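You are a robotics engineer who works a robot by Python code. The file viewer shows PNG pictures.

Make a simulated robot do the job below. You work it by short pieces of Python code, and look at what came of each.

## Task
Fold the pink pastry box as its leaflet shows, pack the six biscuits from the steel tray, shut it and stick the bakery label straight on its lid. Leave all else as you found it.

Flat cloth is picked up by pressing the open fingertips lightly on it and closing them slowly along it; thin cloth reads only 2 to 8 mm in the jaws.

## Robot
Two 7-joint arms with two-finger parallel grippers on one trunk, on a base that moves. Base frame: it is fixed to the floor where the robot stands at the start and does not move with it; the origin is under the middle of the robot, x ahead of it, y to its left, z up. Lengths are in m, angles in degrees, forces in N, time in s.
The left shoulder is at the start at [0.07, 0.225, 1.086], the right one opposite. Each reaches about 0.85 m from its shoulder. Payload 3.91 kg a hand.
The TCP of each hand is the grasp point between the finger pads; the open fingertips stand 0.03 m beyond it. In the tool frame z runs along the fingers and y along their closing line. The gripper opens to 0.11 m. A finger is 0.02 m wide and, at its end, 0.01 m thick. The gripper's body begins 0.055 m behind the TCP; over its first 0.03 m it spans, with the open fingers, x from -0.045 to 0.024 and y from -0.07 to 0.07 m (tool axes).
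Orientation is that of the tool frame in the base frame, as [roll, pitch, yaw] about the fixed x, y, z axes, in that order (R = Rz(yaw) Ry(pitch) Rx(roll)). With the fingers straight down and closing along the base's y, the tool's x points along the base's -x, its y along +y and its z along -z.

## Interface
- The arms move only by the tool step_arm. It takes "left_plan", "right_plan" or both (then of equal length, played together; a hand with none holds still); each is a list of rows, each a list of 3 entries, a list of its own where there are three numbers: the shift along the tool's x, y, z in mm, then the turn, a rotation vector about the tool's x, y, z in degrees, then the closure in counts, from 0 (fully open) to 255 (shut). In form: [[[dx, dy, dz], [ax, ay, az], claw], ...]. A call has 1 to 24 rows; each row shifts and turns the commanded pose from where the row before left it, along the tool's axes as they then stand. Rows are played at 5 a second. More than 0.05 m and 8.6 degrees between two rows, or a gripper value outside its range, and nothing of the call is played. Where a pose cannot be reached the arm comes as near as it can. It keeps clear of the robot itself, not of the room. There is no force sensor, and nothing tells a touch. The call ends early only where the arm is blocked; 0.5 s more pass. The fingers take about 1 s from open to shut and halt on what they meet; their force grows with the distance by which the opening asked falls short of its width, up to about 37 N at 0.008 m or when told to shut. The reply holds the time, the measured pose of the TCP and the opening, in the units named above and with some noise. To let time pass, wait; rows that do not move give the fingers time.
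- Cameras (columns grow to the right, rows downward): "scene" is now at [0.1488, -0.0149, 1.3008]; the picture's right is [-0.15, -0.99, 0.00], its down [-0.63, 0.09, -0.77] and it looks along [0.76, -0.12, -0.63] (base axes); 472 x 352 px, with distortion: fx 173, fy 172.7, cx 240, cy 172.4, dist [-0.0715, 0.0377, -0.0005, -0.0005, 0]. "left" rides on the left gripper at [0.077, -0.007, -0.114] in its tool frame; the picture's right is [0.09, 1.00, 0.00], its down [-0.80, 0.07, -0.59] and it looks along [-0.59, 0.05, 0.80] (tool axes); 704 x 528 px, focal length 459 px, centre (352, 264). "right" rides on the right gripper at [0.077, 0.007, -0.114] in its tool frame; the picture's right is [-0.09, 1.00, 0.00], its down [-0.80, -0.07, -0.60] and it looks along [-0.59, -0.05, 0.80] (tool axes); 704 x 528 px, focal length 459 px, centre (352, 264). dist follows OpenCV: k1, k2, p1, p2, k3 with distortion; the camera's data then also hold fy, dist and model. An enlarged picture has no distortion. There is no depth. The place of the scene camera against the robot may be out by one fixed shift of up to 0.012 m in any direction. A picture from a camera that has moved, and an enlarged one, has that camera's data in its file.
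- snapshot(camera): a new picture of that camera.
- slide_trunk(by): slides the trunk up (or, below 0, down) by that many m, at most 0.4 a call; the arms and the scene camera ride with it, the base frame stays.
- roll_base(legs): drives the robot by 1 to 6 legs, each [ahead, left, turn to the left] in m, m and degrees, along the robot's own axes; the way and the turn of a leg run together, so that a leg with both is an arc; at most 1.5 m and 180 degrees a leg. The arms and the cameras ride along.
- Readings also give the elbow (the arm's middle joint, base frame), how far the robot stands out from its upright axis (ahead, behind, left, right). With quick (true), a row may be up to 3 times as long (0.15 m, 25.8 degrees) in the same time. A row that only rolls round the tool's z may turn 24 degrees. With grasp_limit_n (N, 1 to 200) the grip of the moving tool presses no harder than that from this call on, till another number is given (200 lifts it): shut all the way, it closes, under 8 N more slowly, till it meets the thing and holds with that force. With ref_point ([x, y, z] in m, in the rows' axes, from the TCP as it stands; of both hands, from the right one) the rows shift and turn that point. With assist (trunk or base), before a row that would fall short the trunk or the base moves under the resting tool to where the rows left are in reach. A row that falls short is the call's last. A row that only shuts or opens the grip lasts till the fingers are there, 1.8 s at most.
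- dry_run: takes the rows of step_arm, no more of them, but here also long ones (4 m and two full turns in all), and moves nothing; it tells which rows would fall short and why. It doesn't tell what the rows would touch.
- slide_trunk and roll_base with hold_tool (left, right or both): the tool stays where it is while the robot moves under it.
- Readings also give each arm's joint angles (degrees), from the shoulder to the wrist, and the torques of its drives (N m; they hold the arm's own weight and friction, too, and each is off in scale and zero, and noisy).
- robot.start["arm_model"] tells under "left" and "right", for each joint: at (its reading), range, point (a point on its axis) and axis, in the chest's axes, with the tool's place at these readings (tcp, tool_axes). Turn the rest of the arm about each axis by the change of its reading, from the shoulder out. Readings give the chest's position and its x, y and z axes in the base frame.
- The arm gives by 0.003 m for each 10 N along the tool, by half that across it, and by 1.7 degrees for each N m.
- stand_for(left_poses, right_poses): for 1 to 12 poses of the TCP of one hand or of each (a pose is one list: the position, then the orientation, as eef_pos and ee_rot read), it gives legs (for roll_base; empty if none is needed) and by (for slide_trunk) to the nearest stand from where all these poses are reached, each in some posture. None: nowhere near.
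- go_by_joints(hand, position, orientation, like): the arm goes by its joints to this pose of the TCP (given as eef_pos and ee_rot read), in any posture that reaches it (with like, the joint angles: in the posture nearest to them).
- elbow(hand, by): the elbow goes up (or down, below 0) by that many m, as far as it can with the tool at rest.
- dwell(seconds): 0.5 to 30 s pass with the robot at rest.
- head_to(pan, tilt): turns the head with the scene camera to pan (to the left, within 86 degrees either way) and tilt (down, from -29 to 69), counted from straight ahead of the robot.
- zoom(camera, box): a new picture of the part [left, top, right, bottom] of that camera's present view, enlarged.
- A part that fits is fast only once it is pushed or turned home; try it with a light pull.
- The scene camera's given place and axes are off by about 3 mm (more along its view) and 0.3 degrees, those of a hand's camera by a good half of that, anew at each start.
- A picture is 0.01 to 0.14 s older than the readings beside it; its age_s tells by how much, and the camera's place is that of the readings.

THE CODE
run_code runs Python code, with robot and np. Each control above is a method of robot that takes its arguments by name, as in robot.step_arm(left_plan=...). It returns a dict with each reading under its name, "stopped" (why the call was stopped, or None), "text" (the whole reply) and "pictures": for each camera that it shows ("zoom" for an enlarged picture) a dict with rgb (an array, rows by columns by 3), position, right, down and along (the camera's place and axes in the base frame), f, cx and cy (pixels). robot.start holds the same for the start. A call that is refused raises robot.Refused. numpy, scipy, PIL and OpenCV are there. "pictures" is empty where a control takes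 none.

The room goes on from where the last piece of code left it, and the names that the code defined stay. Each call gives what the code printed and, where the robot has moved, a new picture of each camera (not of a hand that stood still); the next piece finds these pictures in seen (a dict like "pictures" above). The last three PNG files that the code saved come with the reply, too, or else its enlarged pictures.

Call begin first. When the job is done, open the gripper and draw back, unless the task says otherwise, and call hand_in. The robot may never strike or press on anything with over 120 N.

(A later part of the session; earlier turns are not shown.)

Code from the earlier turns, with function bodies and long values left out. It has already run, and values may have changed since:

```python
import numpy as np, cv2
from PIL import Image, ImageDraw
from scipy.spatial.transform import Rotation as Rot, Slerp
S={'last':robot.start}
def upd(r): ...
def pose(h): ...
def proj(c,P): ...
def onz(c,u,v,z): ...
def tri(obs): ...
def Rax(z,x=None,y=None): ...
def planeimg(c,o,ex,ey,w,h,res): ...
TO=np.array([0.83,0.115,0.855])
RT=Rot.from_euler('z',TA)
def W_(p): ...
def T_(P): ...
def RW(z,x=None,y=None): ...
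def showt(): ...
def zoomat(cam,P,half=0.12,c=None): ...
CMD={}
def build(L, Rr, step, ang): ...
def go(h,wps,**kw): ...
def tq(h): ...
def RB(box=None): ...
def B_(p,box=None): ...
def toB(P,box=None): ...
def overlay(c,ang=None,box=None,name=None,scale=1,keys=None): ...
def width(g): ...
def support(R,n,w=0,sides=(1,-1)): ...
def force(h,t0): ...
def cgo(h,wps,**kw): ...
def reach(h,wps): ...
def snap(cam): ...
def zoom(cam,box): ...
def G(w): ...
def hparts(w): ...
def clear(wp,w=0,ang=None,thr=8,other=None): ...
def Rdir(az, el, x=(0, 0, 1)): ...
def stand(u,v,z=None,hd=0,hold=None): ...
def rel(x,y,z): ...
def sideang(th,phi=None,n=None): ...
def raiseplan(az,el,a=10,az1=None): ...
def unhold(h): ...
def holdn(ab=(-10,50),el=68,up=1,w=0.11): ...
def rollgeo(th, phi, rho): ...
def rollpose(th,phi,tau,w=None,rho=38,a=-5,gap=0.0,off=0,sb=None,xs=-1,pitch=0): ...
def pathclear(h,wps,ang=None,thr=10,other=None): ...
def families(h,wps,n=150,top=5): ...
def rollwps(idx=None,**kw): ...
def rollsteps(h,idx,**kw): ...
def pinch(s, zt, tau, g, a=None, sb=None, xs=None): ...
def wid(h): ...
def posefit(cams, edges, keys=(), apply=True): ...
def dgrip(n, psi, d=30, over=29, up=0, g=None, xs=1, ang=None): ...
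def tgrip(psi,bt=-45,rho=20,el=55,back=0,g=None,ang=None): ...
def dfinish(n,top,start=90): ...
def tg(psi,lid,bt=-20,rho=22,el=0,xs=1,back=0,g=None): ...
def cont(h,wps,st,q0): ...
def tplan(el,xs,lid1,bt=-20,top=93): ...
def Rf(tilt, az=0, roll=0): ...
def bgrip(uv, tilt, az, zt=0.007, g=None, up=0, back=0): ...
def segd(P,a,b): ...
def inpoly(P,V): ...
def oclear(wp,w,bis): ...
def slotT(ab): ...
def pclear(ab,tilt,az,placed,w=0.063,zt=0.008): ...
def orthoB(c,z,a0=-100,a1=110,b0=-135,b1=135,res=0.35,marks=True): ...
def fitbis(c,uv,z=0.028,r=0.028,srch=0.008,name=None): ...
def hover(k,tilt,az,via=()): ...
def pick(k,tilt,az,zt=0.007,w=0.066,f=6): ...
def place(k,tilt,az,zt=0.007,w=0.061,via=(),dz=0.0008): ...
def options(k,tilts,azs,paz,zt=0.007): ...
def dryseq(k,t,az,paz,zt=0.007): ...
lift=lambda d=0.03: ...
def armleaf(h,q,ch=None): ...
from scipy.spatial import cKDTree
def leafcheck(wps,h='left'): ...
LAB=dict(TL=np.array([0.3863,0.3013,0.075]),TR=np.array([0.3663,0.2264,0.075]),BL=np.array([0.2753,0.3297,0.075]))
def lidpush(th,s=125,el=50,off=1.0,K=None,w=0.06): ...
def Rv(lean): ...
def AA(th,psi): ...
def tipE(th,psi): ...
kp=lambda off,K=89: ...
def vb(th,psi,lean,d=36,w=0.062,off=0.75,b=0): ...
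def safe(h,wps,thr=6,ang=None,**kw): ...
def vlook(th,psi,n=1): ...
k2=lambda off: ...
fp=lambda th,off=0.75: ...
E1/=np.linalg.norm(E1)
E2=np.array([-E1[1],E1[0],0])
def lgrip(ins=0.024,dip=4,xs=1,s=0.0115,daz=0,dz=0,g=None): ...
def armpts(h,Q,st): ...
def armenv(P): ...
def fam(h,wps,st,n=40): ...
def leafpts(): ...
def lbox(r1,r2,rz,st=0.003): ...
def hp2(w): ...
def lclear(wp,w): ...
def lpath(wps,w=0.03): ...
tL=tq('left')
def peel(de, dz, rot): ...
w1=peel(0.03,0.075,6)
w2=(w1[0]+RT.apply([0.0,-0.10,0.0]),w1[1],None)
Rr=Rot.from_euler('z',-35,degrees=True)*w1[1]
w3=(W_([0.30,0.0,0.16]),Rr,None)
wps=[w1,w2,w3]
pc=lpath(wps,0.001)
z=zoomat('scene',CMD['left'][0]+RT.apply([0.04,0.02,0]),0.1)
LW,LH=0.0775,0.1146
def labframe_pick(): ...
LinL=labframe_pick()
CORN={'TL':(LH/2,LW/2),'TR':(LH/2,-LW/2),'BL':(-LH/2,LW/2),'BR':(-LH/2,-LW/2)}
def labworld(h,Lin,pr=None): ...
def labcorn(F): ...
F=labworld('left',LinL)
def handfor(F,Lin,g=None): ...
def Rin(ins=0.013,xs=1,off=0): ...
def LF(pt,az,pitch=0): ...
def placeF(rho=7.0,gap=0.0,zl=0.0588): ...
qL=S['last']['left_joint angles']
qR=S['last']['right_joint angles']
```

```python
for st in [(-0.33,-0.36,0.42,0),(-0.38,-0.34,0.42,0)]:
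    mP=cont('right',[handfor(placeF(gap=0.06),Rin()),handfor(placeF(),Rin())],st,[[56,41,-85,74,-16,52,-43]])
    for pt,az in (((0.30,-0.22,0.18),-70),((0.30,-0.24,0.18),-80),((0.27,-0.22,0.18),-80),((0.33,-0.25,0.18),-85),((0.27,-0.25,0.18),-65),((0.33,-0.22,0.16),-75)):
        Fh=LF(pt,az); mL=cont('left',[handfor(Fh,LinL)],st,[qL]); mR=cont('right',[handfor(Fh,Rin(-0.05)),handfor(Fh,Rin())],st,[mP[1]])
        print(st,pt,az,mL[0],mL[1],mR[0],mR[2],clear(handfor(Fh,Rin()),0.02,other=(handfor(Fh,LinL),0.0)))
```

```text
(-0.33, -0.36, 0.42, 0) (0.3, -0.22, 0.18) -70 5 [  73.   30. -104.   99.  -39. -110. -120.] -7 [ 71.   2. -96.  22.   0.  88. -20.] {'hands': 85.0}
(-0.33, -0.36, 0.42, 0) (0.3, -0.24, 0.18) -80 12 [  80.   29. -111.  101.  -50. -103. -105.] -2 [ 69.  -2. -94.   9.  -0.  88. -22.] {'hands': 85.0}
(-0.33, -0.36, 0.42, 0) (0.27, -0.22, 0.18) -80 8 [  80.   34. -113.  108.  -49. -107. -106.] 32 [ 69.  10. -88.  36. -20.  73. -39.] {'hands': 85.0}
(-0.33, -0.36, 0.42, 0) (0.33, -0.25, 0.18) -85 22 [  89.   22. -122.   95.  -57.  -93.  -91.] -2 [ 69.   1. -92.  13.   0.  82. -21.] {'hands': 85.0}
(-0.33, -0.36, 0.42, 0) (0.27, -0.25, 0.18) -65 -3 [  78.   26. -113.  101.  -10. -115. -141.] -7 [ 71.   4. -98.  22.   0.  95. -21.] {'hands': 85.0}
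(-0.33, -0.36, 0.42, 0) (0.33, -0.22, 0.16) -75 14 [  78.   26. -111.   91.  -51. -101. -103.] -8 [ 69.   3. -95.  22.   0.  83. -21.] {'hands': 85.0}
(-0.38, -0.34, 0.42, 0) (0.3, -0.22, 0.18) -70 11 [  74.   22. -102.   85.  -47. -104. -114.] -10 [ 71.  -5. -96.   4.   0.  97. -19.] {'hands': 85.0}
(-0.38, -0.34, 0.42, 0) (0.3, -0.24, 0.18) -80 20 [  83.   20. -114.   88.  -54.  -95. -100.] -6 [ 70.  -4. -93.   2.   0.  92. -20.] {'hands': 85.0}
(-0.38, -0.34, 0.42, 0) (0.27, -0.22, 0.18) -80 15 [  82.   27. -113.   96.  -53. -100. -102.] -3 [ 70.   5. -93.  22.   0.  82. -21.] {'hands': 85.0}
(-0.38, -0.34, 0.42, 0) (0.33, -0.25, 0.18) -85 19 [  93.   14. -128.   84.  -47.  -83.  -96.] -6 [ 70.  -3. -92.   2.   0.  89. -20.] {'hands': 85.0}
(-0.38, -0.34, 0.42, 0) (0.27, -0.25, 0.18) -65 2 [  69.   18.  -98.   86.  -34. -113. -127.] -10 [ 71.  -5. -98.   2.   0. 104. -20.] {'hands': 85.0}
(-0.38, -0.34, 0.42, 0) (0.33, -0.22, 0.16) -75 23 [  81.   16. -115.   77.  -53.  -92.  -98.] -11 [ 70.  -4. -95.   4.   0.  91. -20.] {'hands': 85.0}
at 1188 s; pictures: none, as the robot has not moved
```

```python
stand(-0.335,-0.35,hd=0,hold='left'); upd(robot.head_to(pan=0,tilt=42)); showt()
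Fh=LF((0.29,-0.25,0.18),-91)
wL=[handfor(LF((0.31,-0.10,0.18),-70),LinL),handfor(Fh,LinL)]
wR=[(W_([0.22,-0.60,0.24]),RW([0.3,0.7,-0.6],x=[1,0.3,0.3]),G(0.03)),handfor(Fh,Rin(-0.06),g=G(0.03))]
print(pathclear('left',wL,thr=25),pathclear('right',wR,thr=25))
print(go('left',wL,dry=True)['text'][:250]); print(go('right',wR+[handfor(Fh,Rin()),handfor(placeF(gap=0.06),Rin()),handfor(placeF(),Rin())],dry=True)['text'][:250])
cgo('left',wL,step=0.015,ang=3); cgo('right',wR,step=0.02,ang=5); upd(robot.dwell(seconds=0.6)); showt()
j1=snap('right'); zs=zoomat('scene',Fh[0],0.09); Image.fromarray(cv2.resize(zs['rgb'],None,fx=2,fy=2,interpolation=cv2.INTER_CUBIC)).save('o1.png')
F=labworld('left',LinL); print({k:(proj(zs,P)[0]*2).round(0) for k,P in labcorn(F).items()}); print({k:(proj(j1,P)[0]).round(0) for k,P in labcorn(F).items()})
```

```text
left T [0.2952 0.0001 0.1605] x [ 0.81 -0.58 -0.1 ] y [-0.09  0.04 -1.  ] z [ 0.59  0.81 -0.02] w 0.0 q [71.0, 37.8, -97.0, 78.3, -50.8, -100.2, -112.9]
right T [ 0.1669 -0.6697  0.271 ] x [0.01 0.97 0.26] y [ 0.84 -0.15  0.53] z [ 0.55  0.21 -0.81] w 0.0 q [103.5, 85.1, -91.5, 120.6, -65.0, -2.9, -138.3]
t 1197.5 chestT [-0.3329 -0.3559  0.4258] hdg -35.6
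{} {}
every row is in reach
every row is in reach
left T [ 0.2495 -0.1989  0.1797] x [ 0.21 -0.98 -0.01] y [ 0.    0.01 -1.  ] z [0.98 0.21 0.  ] w 0.0 q [93.6, 23.2, -129.0, 103.9, -58.3, -95.5, -84.5]
right T [ 0.2888 -0.3967  0.1807] x [ 1.   -0.02 -0.  ] y [ 0.  0. -1.] z [0.02 1.   0.  ] w 0.0301 q [61.5, 30.9, -73.8, 55.7, -29.0, 61.7, -46.7]
t 1209.2 chestT [-0.3304 -0.3551  0.4243] hdg -35.6
{'TL': array([694., 255.]), 'TR': array([670., 460.]), 'BL': array([278., 249.]), 'BR': array([217., 453.])}
{'TL': array([344.,  35.]), 'TR': array([359., 201.]), 'BL': array([346.,   1.]), 'BR': array([356., 125.])}
at 1209 s; pictures: scene, right, left, o1.png
```

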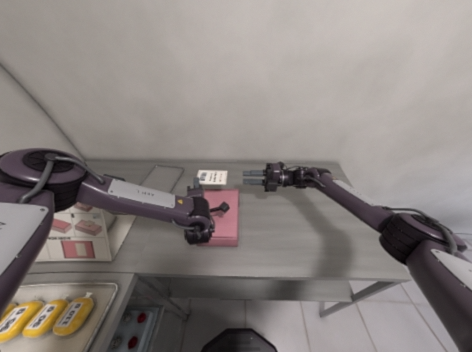

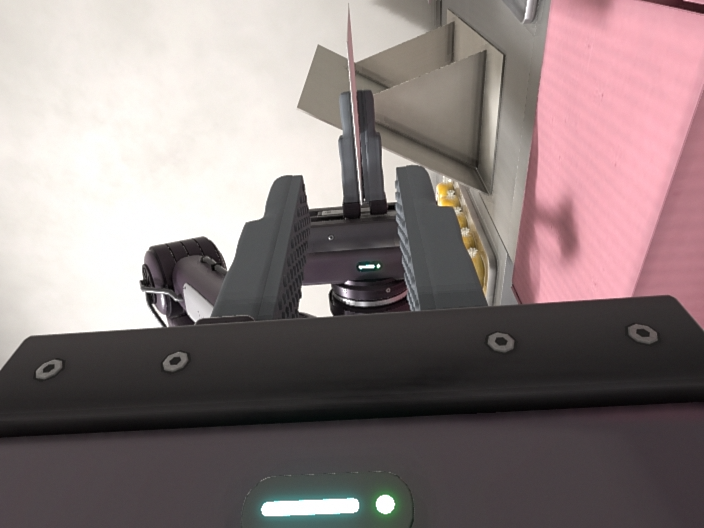

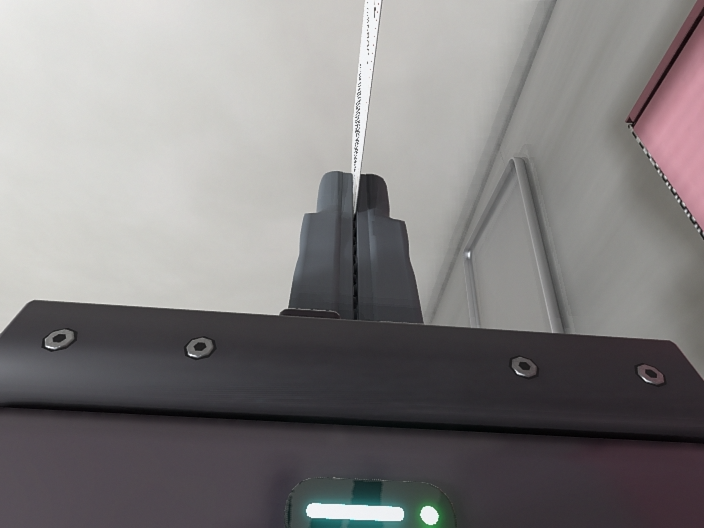

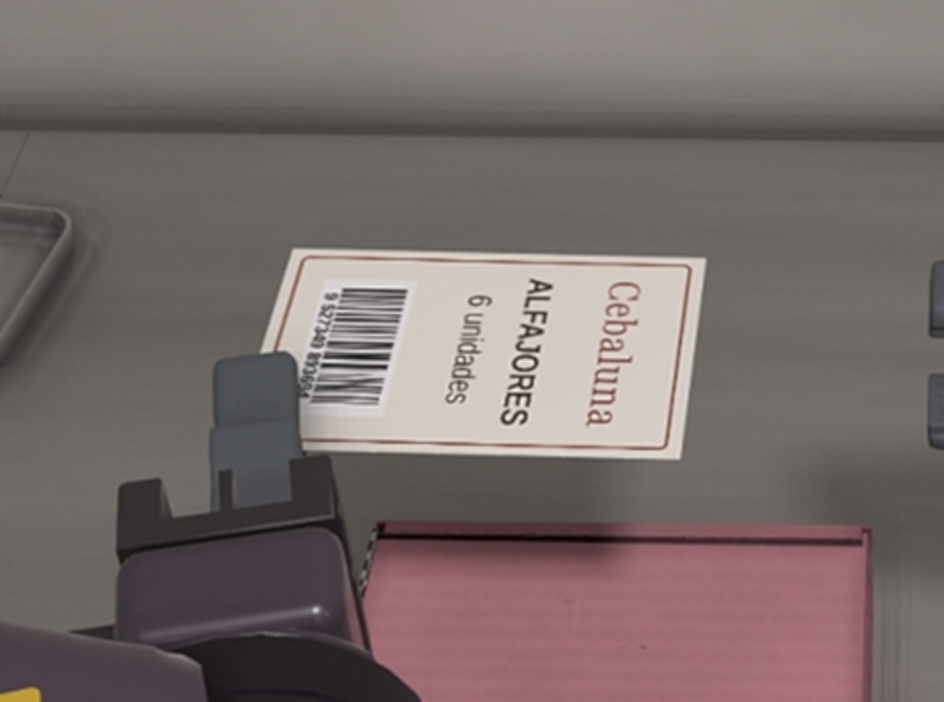

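```python
p,R=pose('left'); print('left tip px',(proj(zs,p+R.apply([0,-0.007,0.030]))[0]*2).round(0))
Fh2=(Fh[0]+[0,0,-0.0007],Fh[1])
cgo('right',[handfor(Fh2,Rin(-0.02),g=G(0.016)),handfor(Fh2,Rin(0.0105))],step=0.008); upd(robot.dwell(seconds=0.6))
Image.fromarray(zoom('right',[240,40,470,212])['rgb']).save('o1.png')
go('right',[(None,None,255)],grasp_limit_n=30); upd(robot.dwell(seconds=0.6)); print('w',wid('right'))
zs=zoomat('scene',Fh[0],0.09); Image.fromarray(cv2.resize(zs['rgb'],None,fx=2,fy=2,interpolation=cv2.INTER_CUBIC)).save('o2.png')
```

```text
left tip px [251. 364.]
w 0.0
at 1214 s; pictures: scene, right, o1.png, o2.png
```

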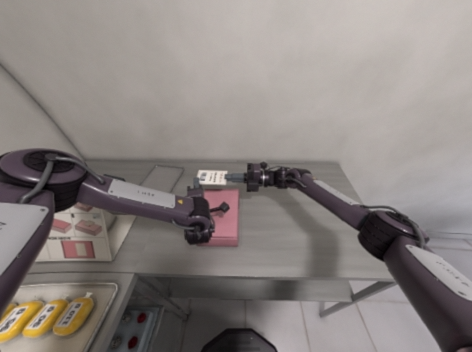

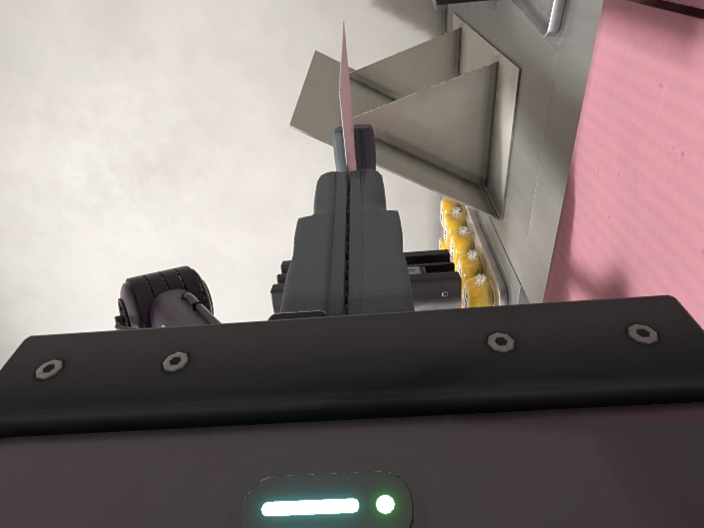

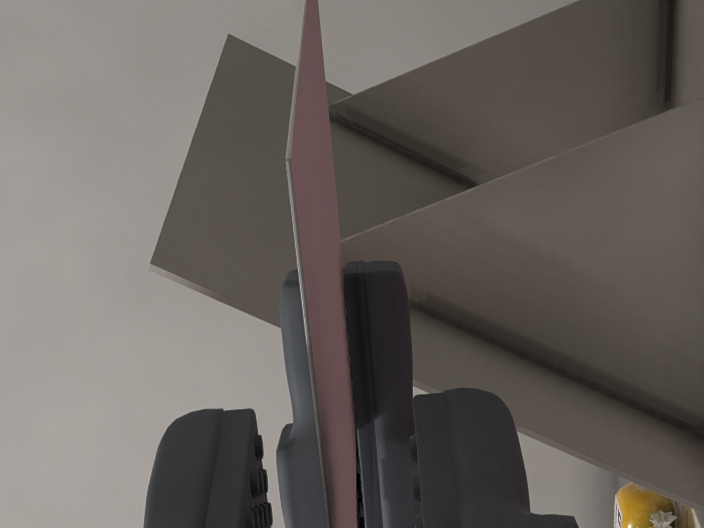

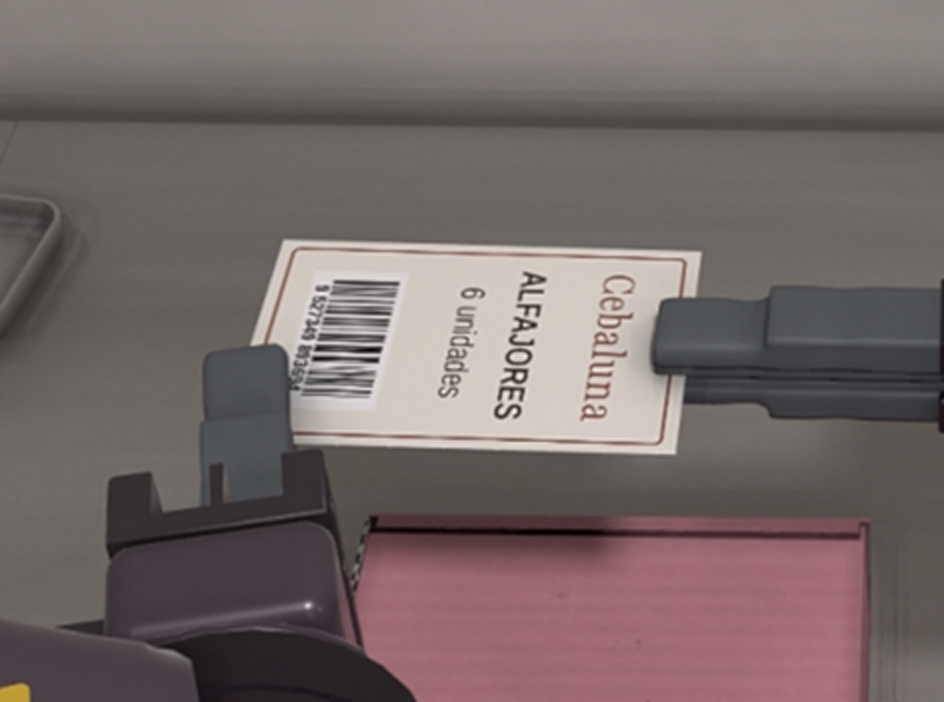

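```python
go('right',[(None,None,G(0.010))]); upd(robot.dwell(seconds=0.5)); cgo('right',[handfor(Fh2,Rin(0.0145))],step=0.002)
go('right',[(None,None,255)],grasp_limit_n=30); upd(robot.dwell(seconds=0.6))
go('left',[(None,None,G(0.016))]); upd(robot.dwell(seconds=0.7)); print(wid('left'))
Image.fromarray(snap('right')['rgb']).save('o1.png')
p,R=CMD['left']; wps=[(p-R.apply([0,0,0.04]),None,None)]
cgo('left',wps,step=0.008); upd(robot.dwell(seconds=0.5)); showt()
zs=zoomat('scene',Fh[0],0.09); Image.fromarray(cv2.resize(zs['rgb'],None,fx=2,fy=2,interpolation=cv2.INTER_CUBIC)).save('o2.png')
```

```text
16.0
left T [ 0.2101 -0.2092  0.1806] x [ 0.21 -0.98 -0.01] y [ 0.    0.01 -1.  ] z [0.98 0.21 0.  ] w 0.016 q [86.7, 29.0, -121.0, 110.6, -57.7, -103.9, -92.5]
right T [ 0.288  -0.322   0.1773] x [ 1.   -0.02 -0.  ] y [-0. -0. -1.] z [ 0.02  1.   -0.  ] w 0.0001 q [61.2, 22.6, -73.5, 53.6, -26.8, 55.6, -45.4]
t 1221.6 chestT [-0.3309 -0.3554  0.4249] hdg -35.6
at 1222 s; pictures: scene, right, left, o1.png, o2.png
```

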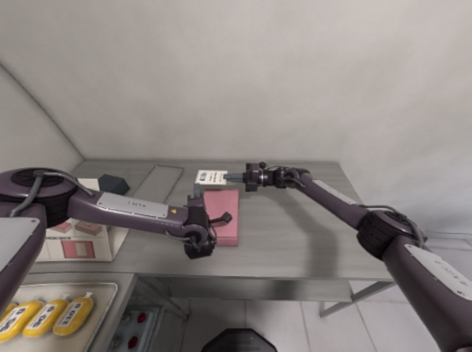

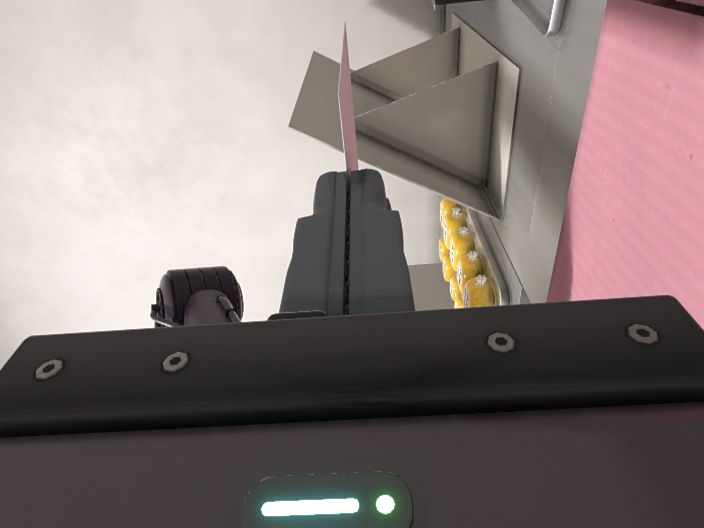

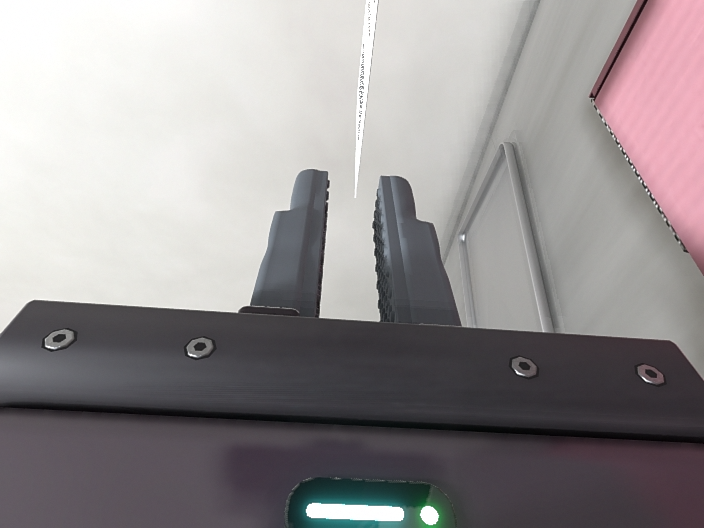

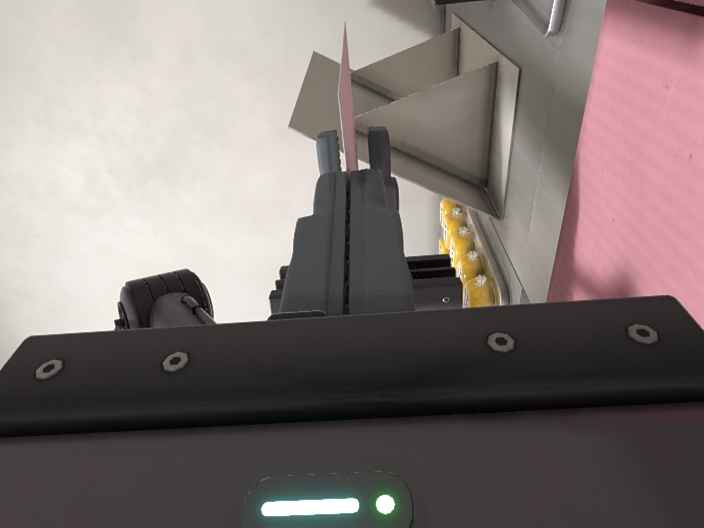

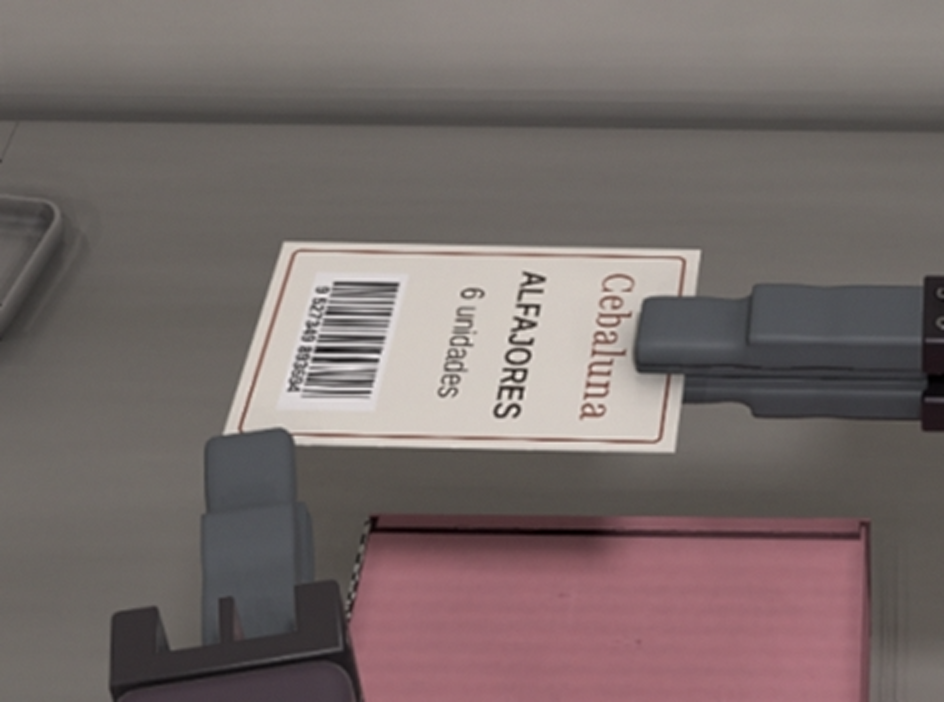

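```python
LinR=Rin(0.0135)
Rview=Rdir(0,50,x=(0,0,1))
wL=[(W_([0.20,-0.13,0.21]),RW([0.75,0,-0.66],x=[0.45,-0.7,0.55]),G(0.08)),(W_([0.20,-0.12,0.21]),Rf(35,-50),G(0.11)),(B_([-105,-12,195]),Rview,None)]
LP=cKDTree(np.array([Fh[0]+Fh[1].apply([x,y,0]) for x in np.linspace(-LH/2,LH/2,24) for y in np.linspace(-LW/2,LW/2,16)]))
hs,rows,poses=build(wL[:2],None,0.015,6); print('to label',min(LP.query(np.vstack([R.apply(Q)+p for Q in hparts(width(g)).values()]))[0].min() for p,R,g in poses['left']))
print(go('left',wL,dry=True)['text'][:250],leafcheck(wL),pathclear('left',wL,thr=25))
cgo('left',wL[:2],step=0.02,ang=6)
wR=[handfor(placeF(gap=0.06),LinR),handfor(placeF(gap=0.025),LinR)]; print(pathclear('right',wR,thr=15))
cgo('right',wR,step=0.012,ang=3); cgo('left',wL[2:],step=0.02); upd(robot.dwell(seconds=0.7)); showt()
k1=snap('left'); k2_=snap('right'); zs=zoomat('scene',B_([0,-10,58]),0.11)
Image.fromarray(cv2.resize(zs['rgb'],None,fx=2,fy=2,interpolation=cv2.INTER_CUBIC)).save('o1.png'); overlay(k1,name='ov1.png',scale=1.5)
```

```text
to label 0.039626896358149664
every row is in reach {'arm_axis': 152, 'hand': 98, 'q': array([  97.,   53., -103.,   86.,  -57.,   37., -138.])} {}
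{}
left T [ 0.21   -0.166   0.1958] x [ 0.   -0.77  0.64] y [-1.  0.  0.] z [-0.01 -0.64 -0.77] w 0.1101 q [110.6, 51.1, -123.9, 89.1, -41.8, 42.9, -129.1]
right T [ 0.2022 -0.3461  0.0987] x [ 1.   -0.01 -0.  ] y [-0.   -0.13 -0.99] z [ 0.01  0.99 -0.13] w 0.0001 q [51.2, 34.8, -75.5, 72.4, -25.6, 45.7, -50.8]
t 1231.3 chestT [-0.3309 -0.3551  0.4246] hdg -35.6
at 1231 s; pictures: scene, right, left, o1.png, ov1.png
```

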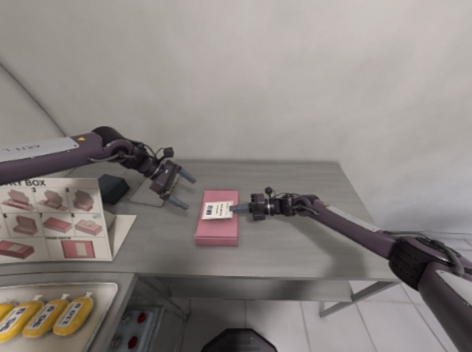

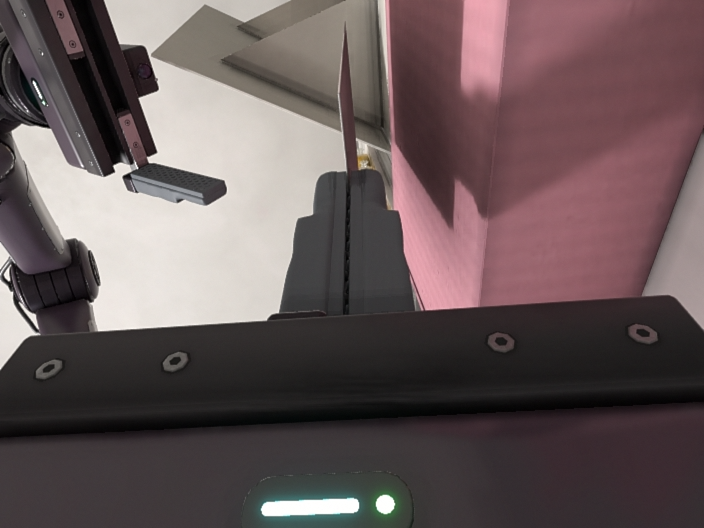

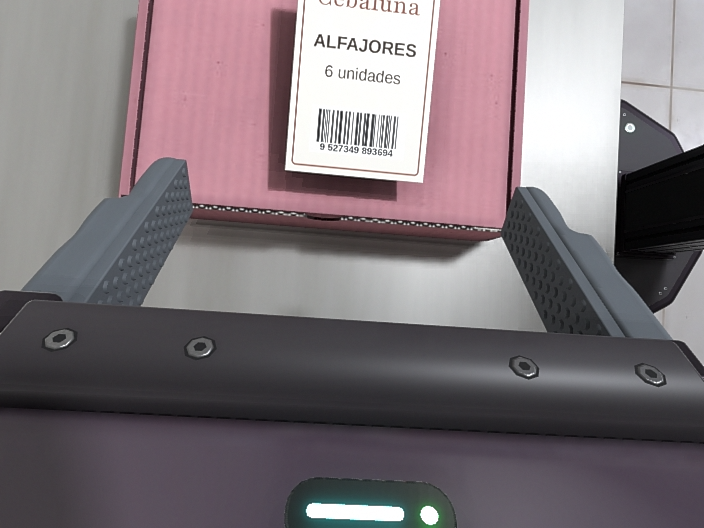

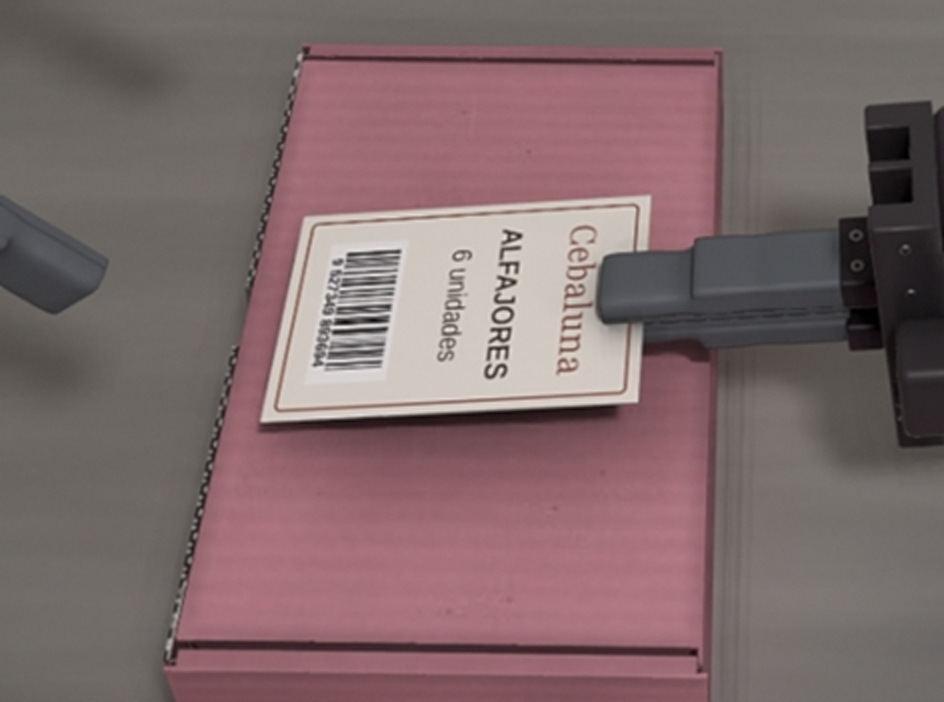

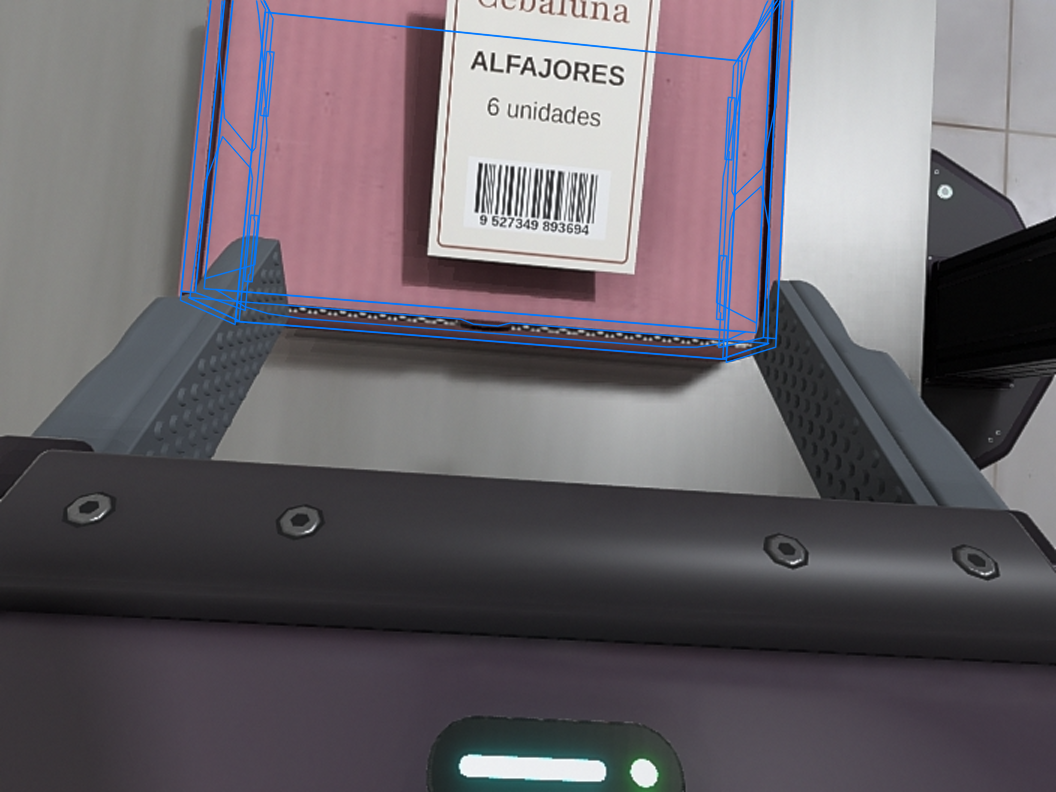

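```python
for n,o in dict(BL=[(k1,285.3,170),(zs,152,108),(k2_,345,20)],BR=[(k1,423,182),(zs,130,211)],TL=[(zs,325.5,97.5),(k2_,338,97)]).items():
    P,e=tri(o); print(n,toB(P).round(1),e)
F=labworld('right',LinR); print({k:toB(P).round(1) for k,P in labcorn(F).items()})
print('lid corners (scene)',[toB(onz(zs,x/2,y/2,TO[2]+0.0588))[:2].round(1) for x,y in ((303,60),(180,641),(699,648),(714,63))])
im=planeimg(k1,F[0]+F[1].apply([0.065,0.05,0]),F[1].apply([0,-1,0]),F[1].apply([-1,0,0]),0.1,0.13,0.0002).copy()
cv2.rectangle(im,(int((0.05-LW/2)/0.0002),int((0.065-LH/2)/0.0002)),(int((0.05+LW/2)/0.0002),int((0.065+LH/2)/0.0002)),(0,0,255),1); Image.fromarray(im).save('o1.png')
Image.fromarray(orthoB(k1,58.8,a0=-95,a1=70,res=0.3)).save('o2.png')
```

```text
BL [-57.3  22.3  82.1] [0.0005, 0.0008, 0.0005]
BR [-57.9 -54.   82.8] [0.0003, 0.0003]
TL [56.7 19.8 97.5] [0.0007, 0.0007]
{'TL': array([56.5, 20.9, 96.6]), 'TR': array([ 56.2, -56.6,  96.6]), 'BL': array([-57.2,  21.3,  82.2]), 'BR': array([-57.5, -56.2,  82.2])}
lid corners (scene) [array([-74.8, 111.7]), array([ -74.4, -110.4]), array([  74.3, -111.1]), array([ 74.7, 111.5])]
at 1231 s; pictures: o1.png, o2.png
```

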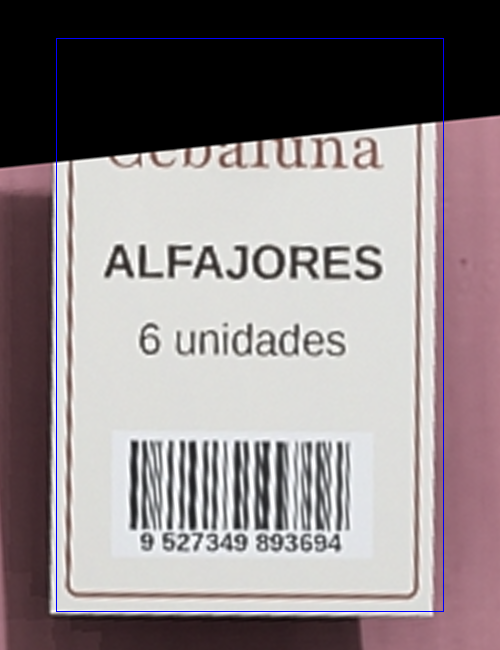

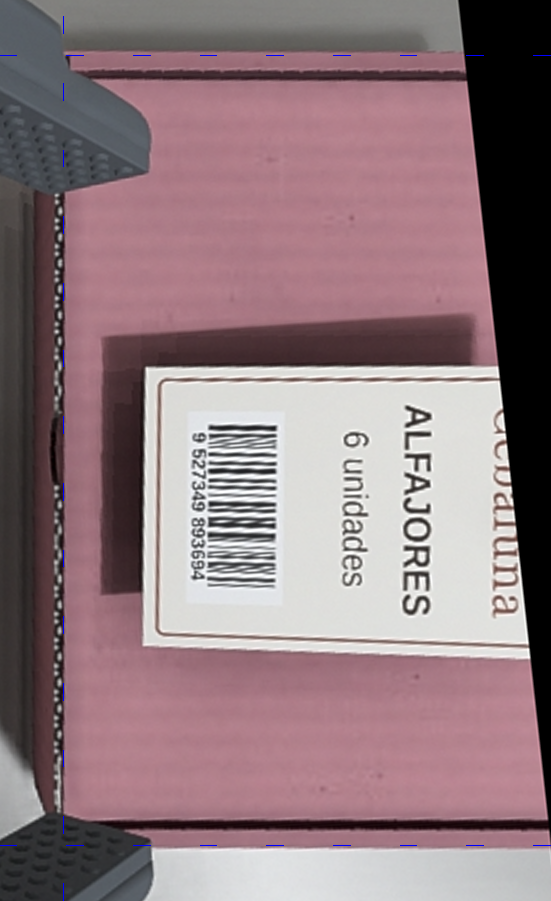

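```python
def placeG(rho=8.5,gap=0.0,da=0.5,db=-4.0,yaw=0.4):
    R=RB()*Rot.from_euler('z',yaw,degrees=True)*Rot.from_euler('y',-rho,degrees=True); edge=B_([-57.3+da,-20+db,58.8+gap*1000]); return (edge+R.apply([LH/2,0,0]),R)
print(clear(handfor(placeG(gap=-0.001),LinR),0.005,thr=10))
cgo('right',[handfor(placeG(gap=0.02),LinR),handfor(placeG(gap=0.0055),LinR)],step=0.004,ang=1.5)
cgo('left',[(B_([-70,-15,185]),Rview,None)],step=0.015); upd(robot.dwell(seconds=0.8))
def labcheck():
    k1=snap('left'); F=labworld('right',LinR); print({k:toB(P).round(1) for k,P in labcorn(F).items()})
    im=planeimg(k1,F[0]+F[1].apply([0.065,0.05,0]),F[1].apply([0,-1,0]),F[1].apply([-1,0,0]),0.1,0.13,0.0002).copy()
    cv2.rectangle(im,(int((0.05-LW/2)/0.0002),int((0.065-LH/2)/0.0002)),(int((0.05+LW/2)/0.0002),int((0.065+LH/2)/0.0002)),(0,0,255),1); Image.fromarray(im).save('o1.png')
    Image.fromarray(orthoB(k1,58.8,a0=-95,a1=95,res=0.3)).save('o2.png'); Image.fromarray(zoom('right',[250,0,450,150])['rgb']).save('o3.png')
labcheck()
```

```text
{'f+:K': 2.4, 'f+:lid': 1.9}
{'TL': array([55.1, 17.4, 79.9]), 'TR': array([ 55.6, -60.1,  79.9]), 'BL': array([-58.2,  16.6,  62.6]), 'BR': array([-57.7, -60.9,  62.6])}
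at 1235 s; pictures: scene, right, left, o1.png, o2.png, o3.png
```

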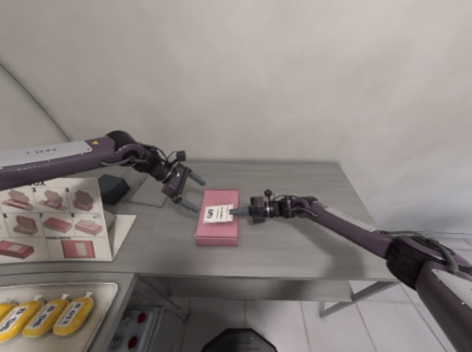

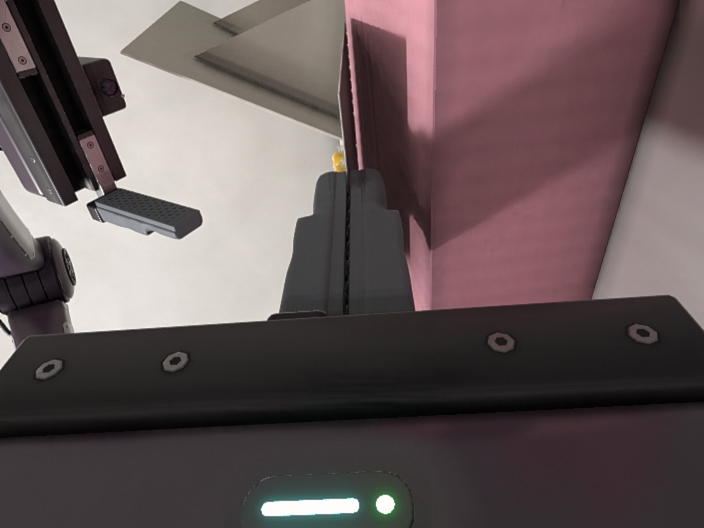

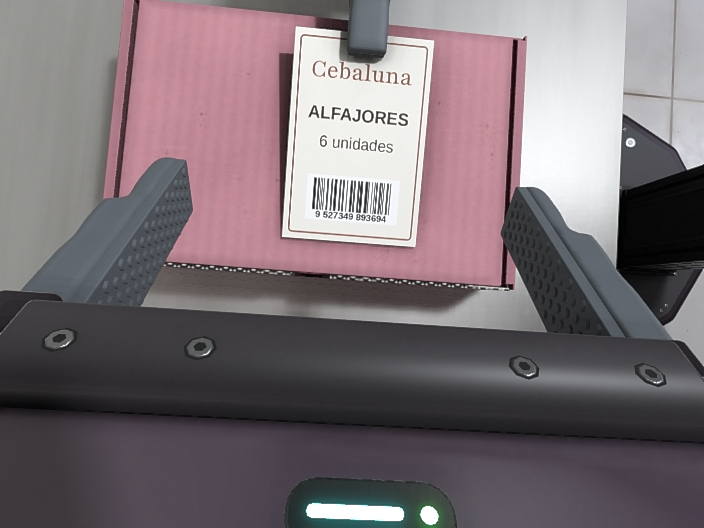

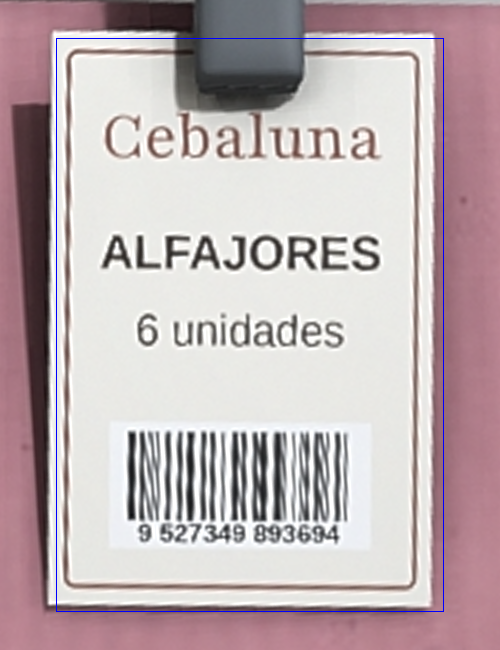

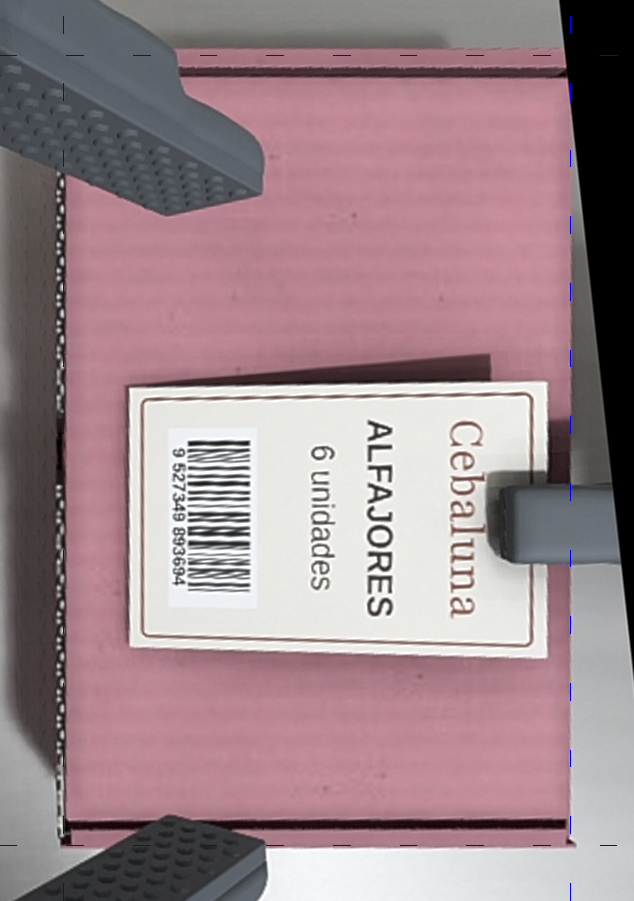

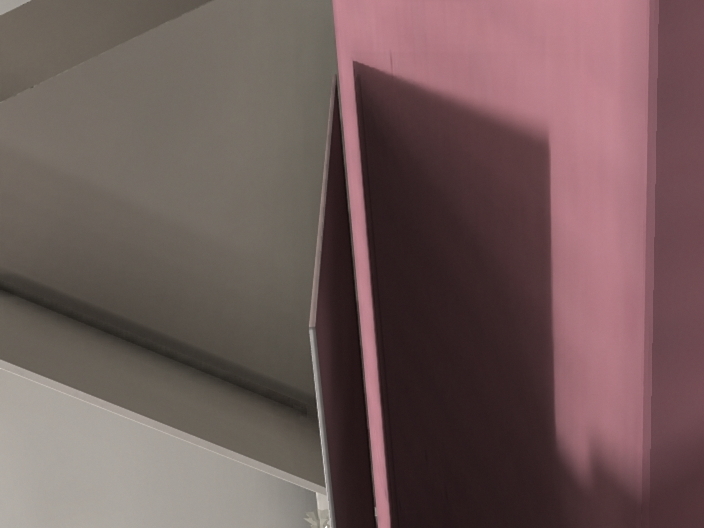

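```python
cgo('right',[handfor(placeG(gap=0.0025,da=-0.3),LinR)],step=0.001); upd(robot.dwell(seconds=0.5))
Rpr=Rdir(0,72,x=(0,0,1))
def lp(a,b,h,w=0.045,R=None):
    R=R or Rpr; s=support(R,np.array([0,0,-1.]),w); return (B_([a,b,59.2+h])-R.apply(s),R,G(w))
print(clear(lp(-50,-20,0),0.045,thr=3,other=(CMD['right'],0.0)), reach('left',[lp(-50,-20,40),lp(-50,-20,-6)]))
cgo('left',[lp(-50,-20,45),lp(-50,-20,8)],step=0.012); upd(robot.dwell(seconds=0.6)); cgo('left',[lp(-50,-20,4)],step=0.002); tL=tq('left'); tR=tq('right')
for h in (1,-1,-3):
    cgo('left',[lp(-50,-20,h)],step=0.001); upd(robot.dwell(seconds=0.5)); p,R=pose('left')
    print(h,'tip z',toB(p+R.apply(support(R,np.array([0,0,-1.]),0.045))).round(1),'L',force('left',tL),'R',force('right',tR))
Image.fromarray(zoom('right',[250,0,450,150])['rgb']).save('o3.png')
zs=zoomat('scene',B_([0,-10,58]),0.11); Image.fromarray(cv2.resize(zs['rgb'],None,fx=2,fy=2,interpolation=cv2.INTER_CUBIC)).save('o1.png')
```

```text
{'f+:lid': 0.5, 'f-:lid': 0.5, 'hands': 75.0} True
1 tip z [-51.7 -19.1  59.7] L [ 0.6 -1.2 -1.3] R [-0.2 -0.1 -0.2]
-1 tip z [-51.  -20.2  58.6] L [ 1.  -1.7 -1. ] R [ 0.4  0.6 -0.8]
-3 tip z [-53.9 -20.   57.3] L [-0.2 -1.3  0.4] R [ 0.5  0.8 -1.5]
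at 1245 s; pictures: scene, right, left, o3.png, o1.png
```

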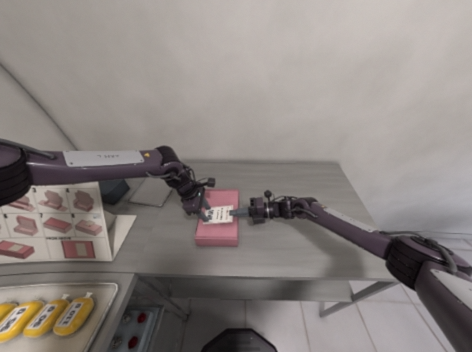

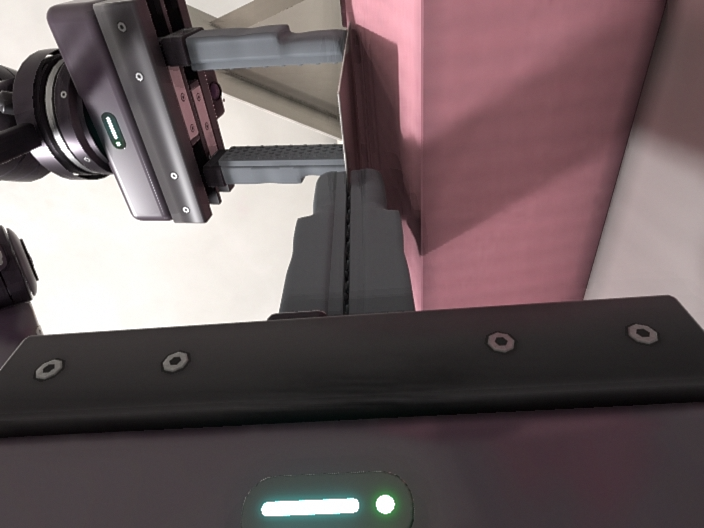

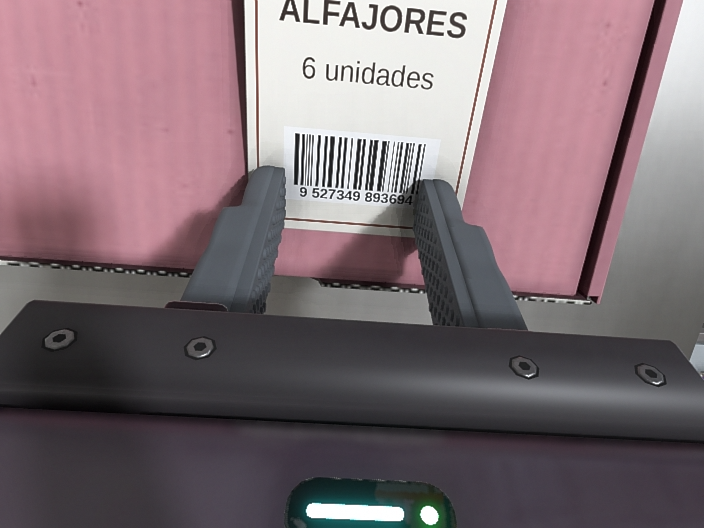

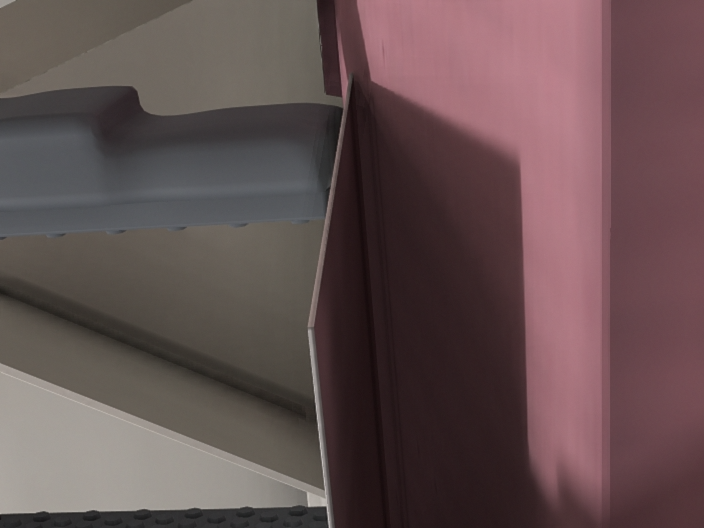

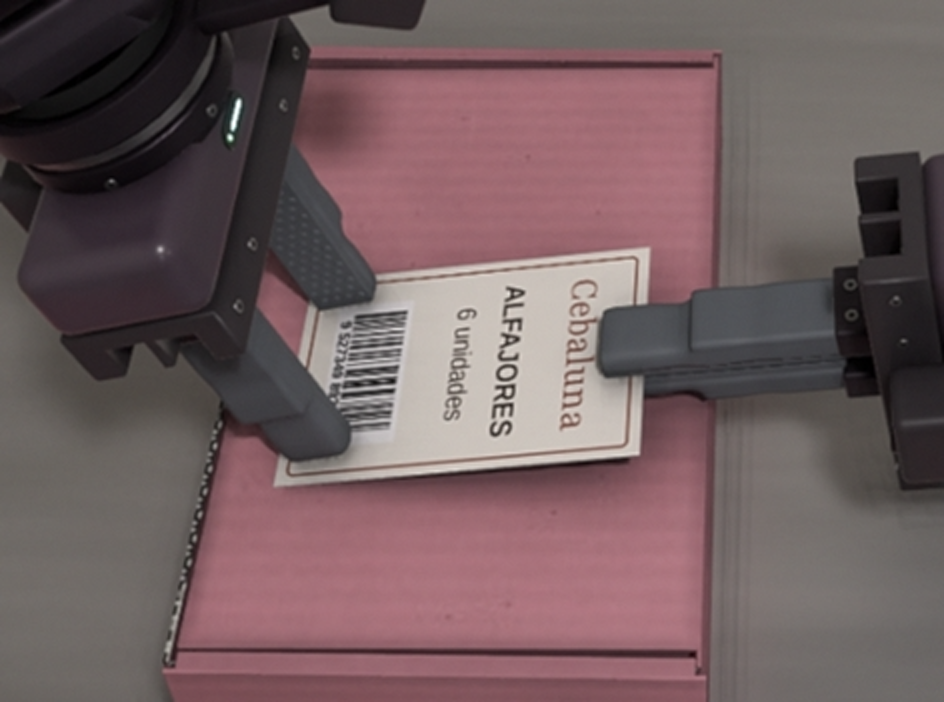

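```python
cgo('left',[lp(-50,-20,-4)],step=0.001)
p,R=CMD['right']; p=p+[0,0,0.0015]
go('right',[(p,None,G(0.006))]); upd(robot.dwell(seconds=0.8)); print(wid('right'))
Image.fromarray(zoom('right',[250,40,450,190])['rgb']).save('o2.png')
cgo('right',[(p-R.apply([0,0,0.022]),None,None)],step=0.003); upd(robot.dwell(seconds=0.7))
Image.fromarray(zoom('right',[250,0,450,150])['rgb']).save('o3.png')
zs=zoomat('scene',B_([0,-10,58]),0.11); Image.fromarray(cv2.resize(zs['rgb'],None,fx=2,fy=2,interpolation=cv2.INTER_CUBIC)).save('o1.png'); print('L',force('left',tL))
```

```text
6.0
L [ 0.9 -1.3 -1.3]
at 1250 s; pictures: scene, right, o2.png, o3.png, o1.png
```

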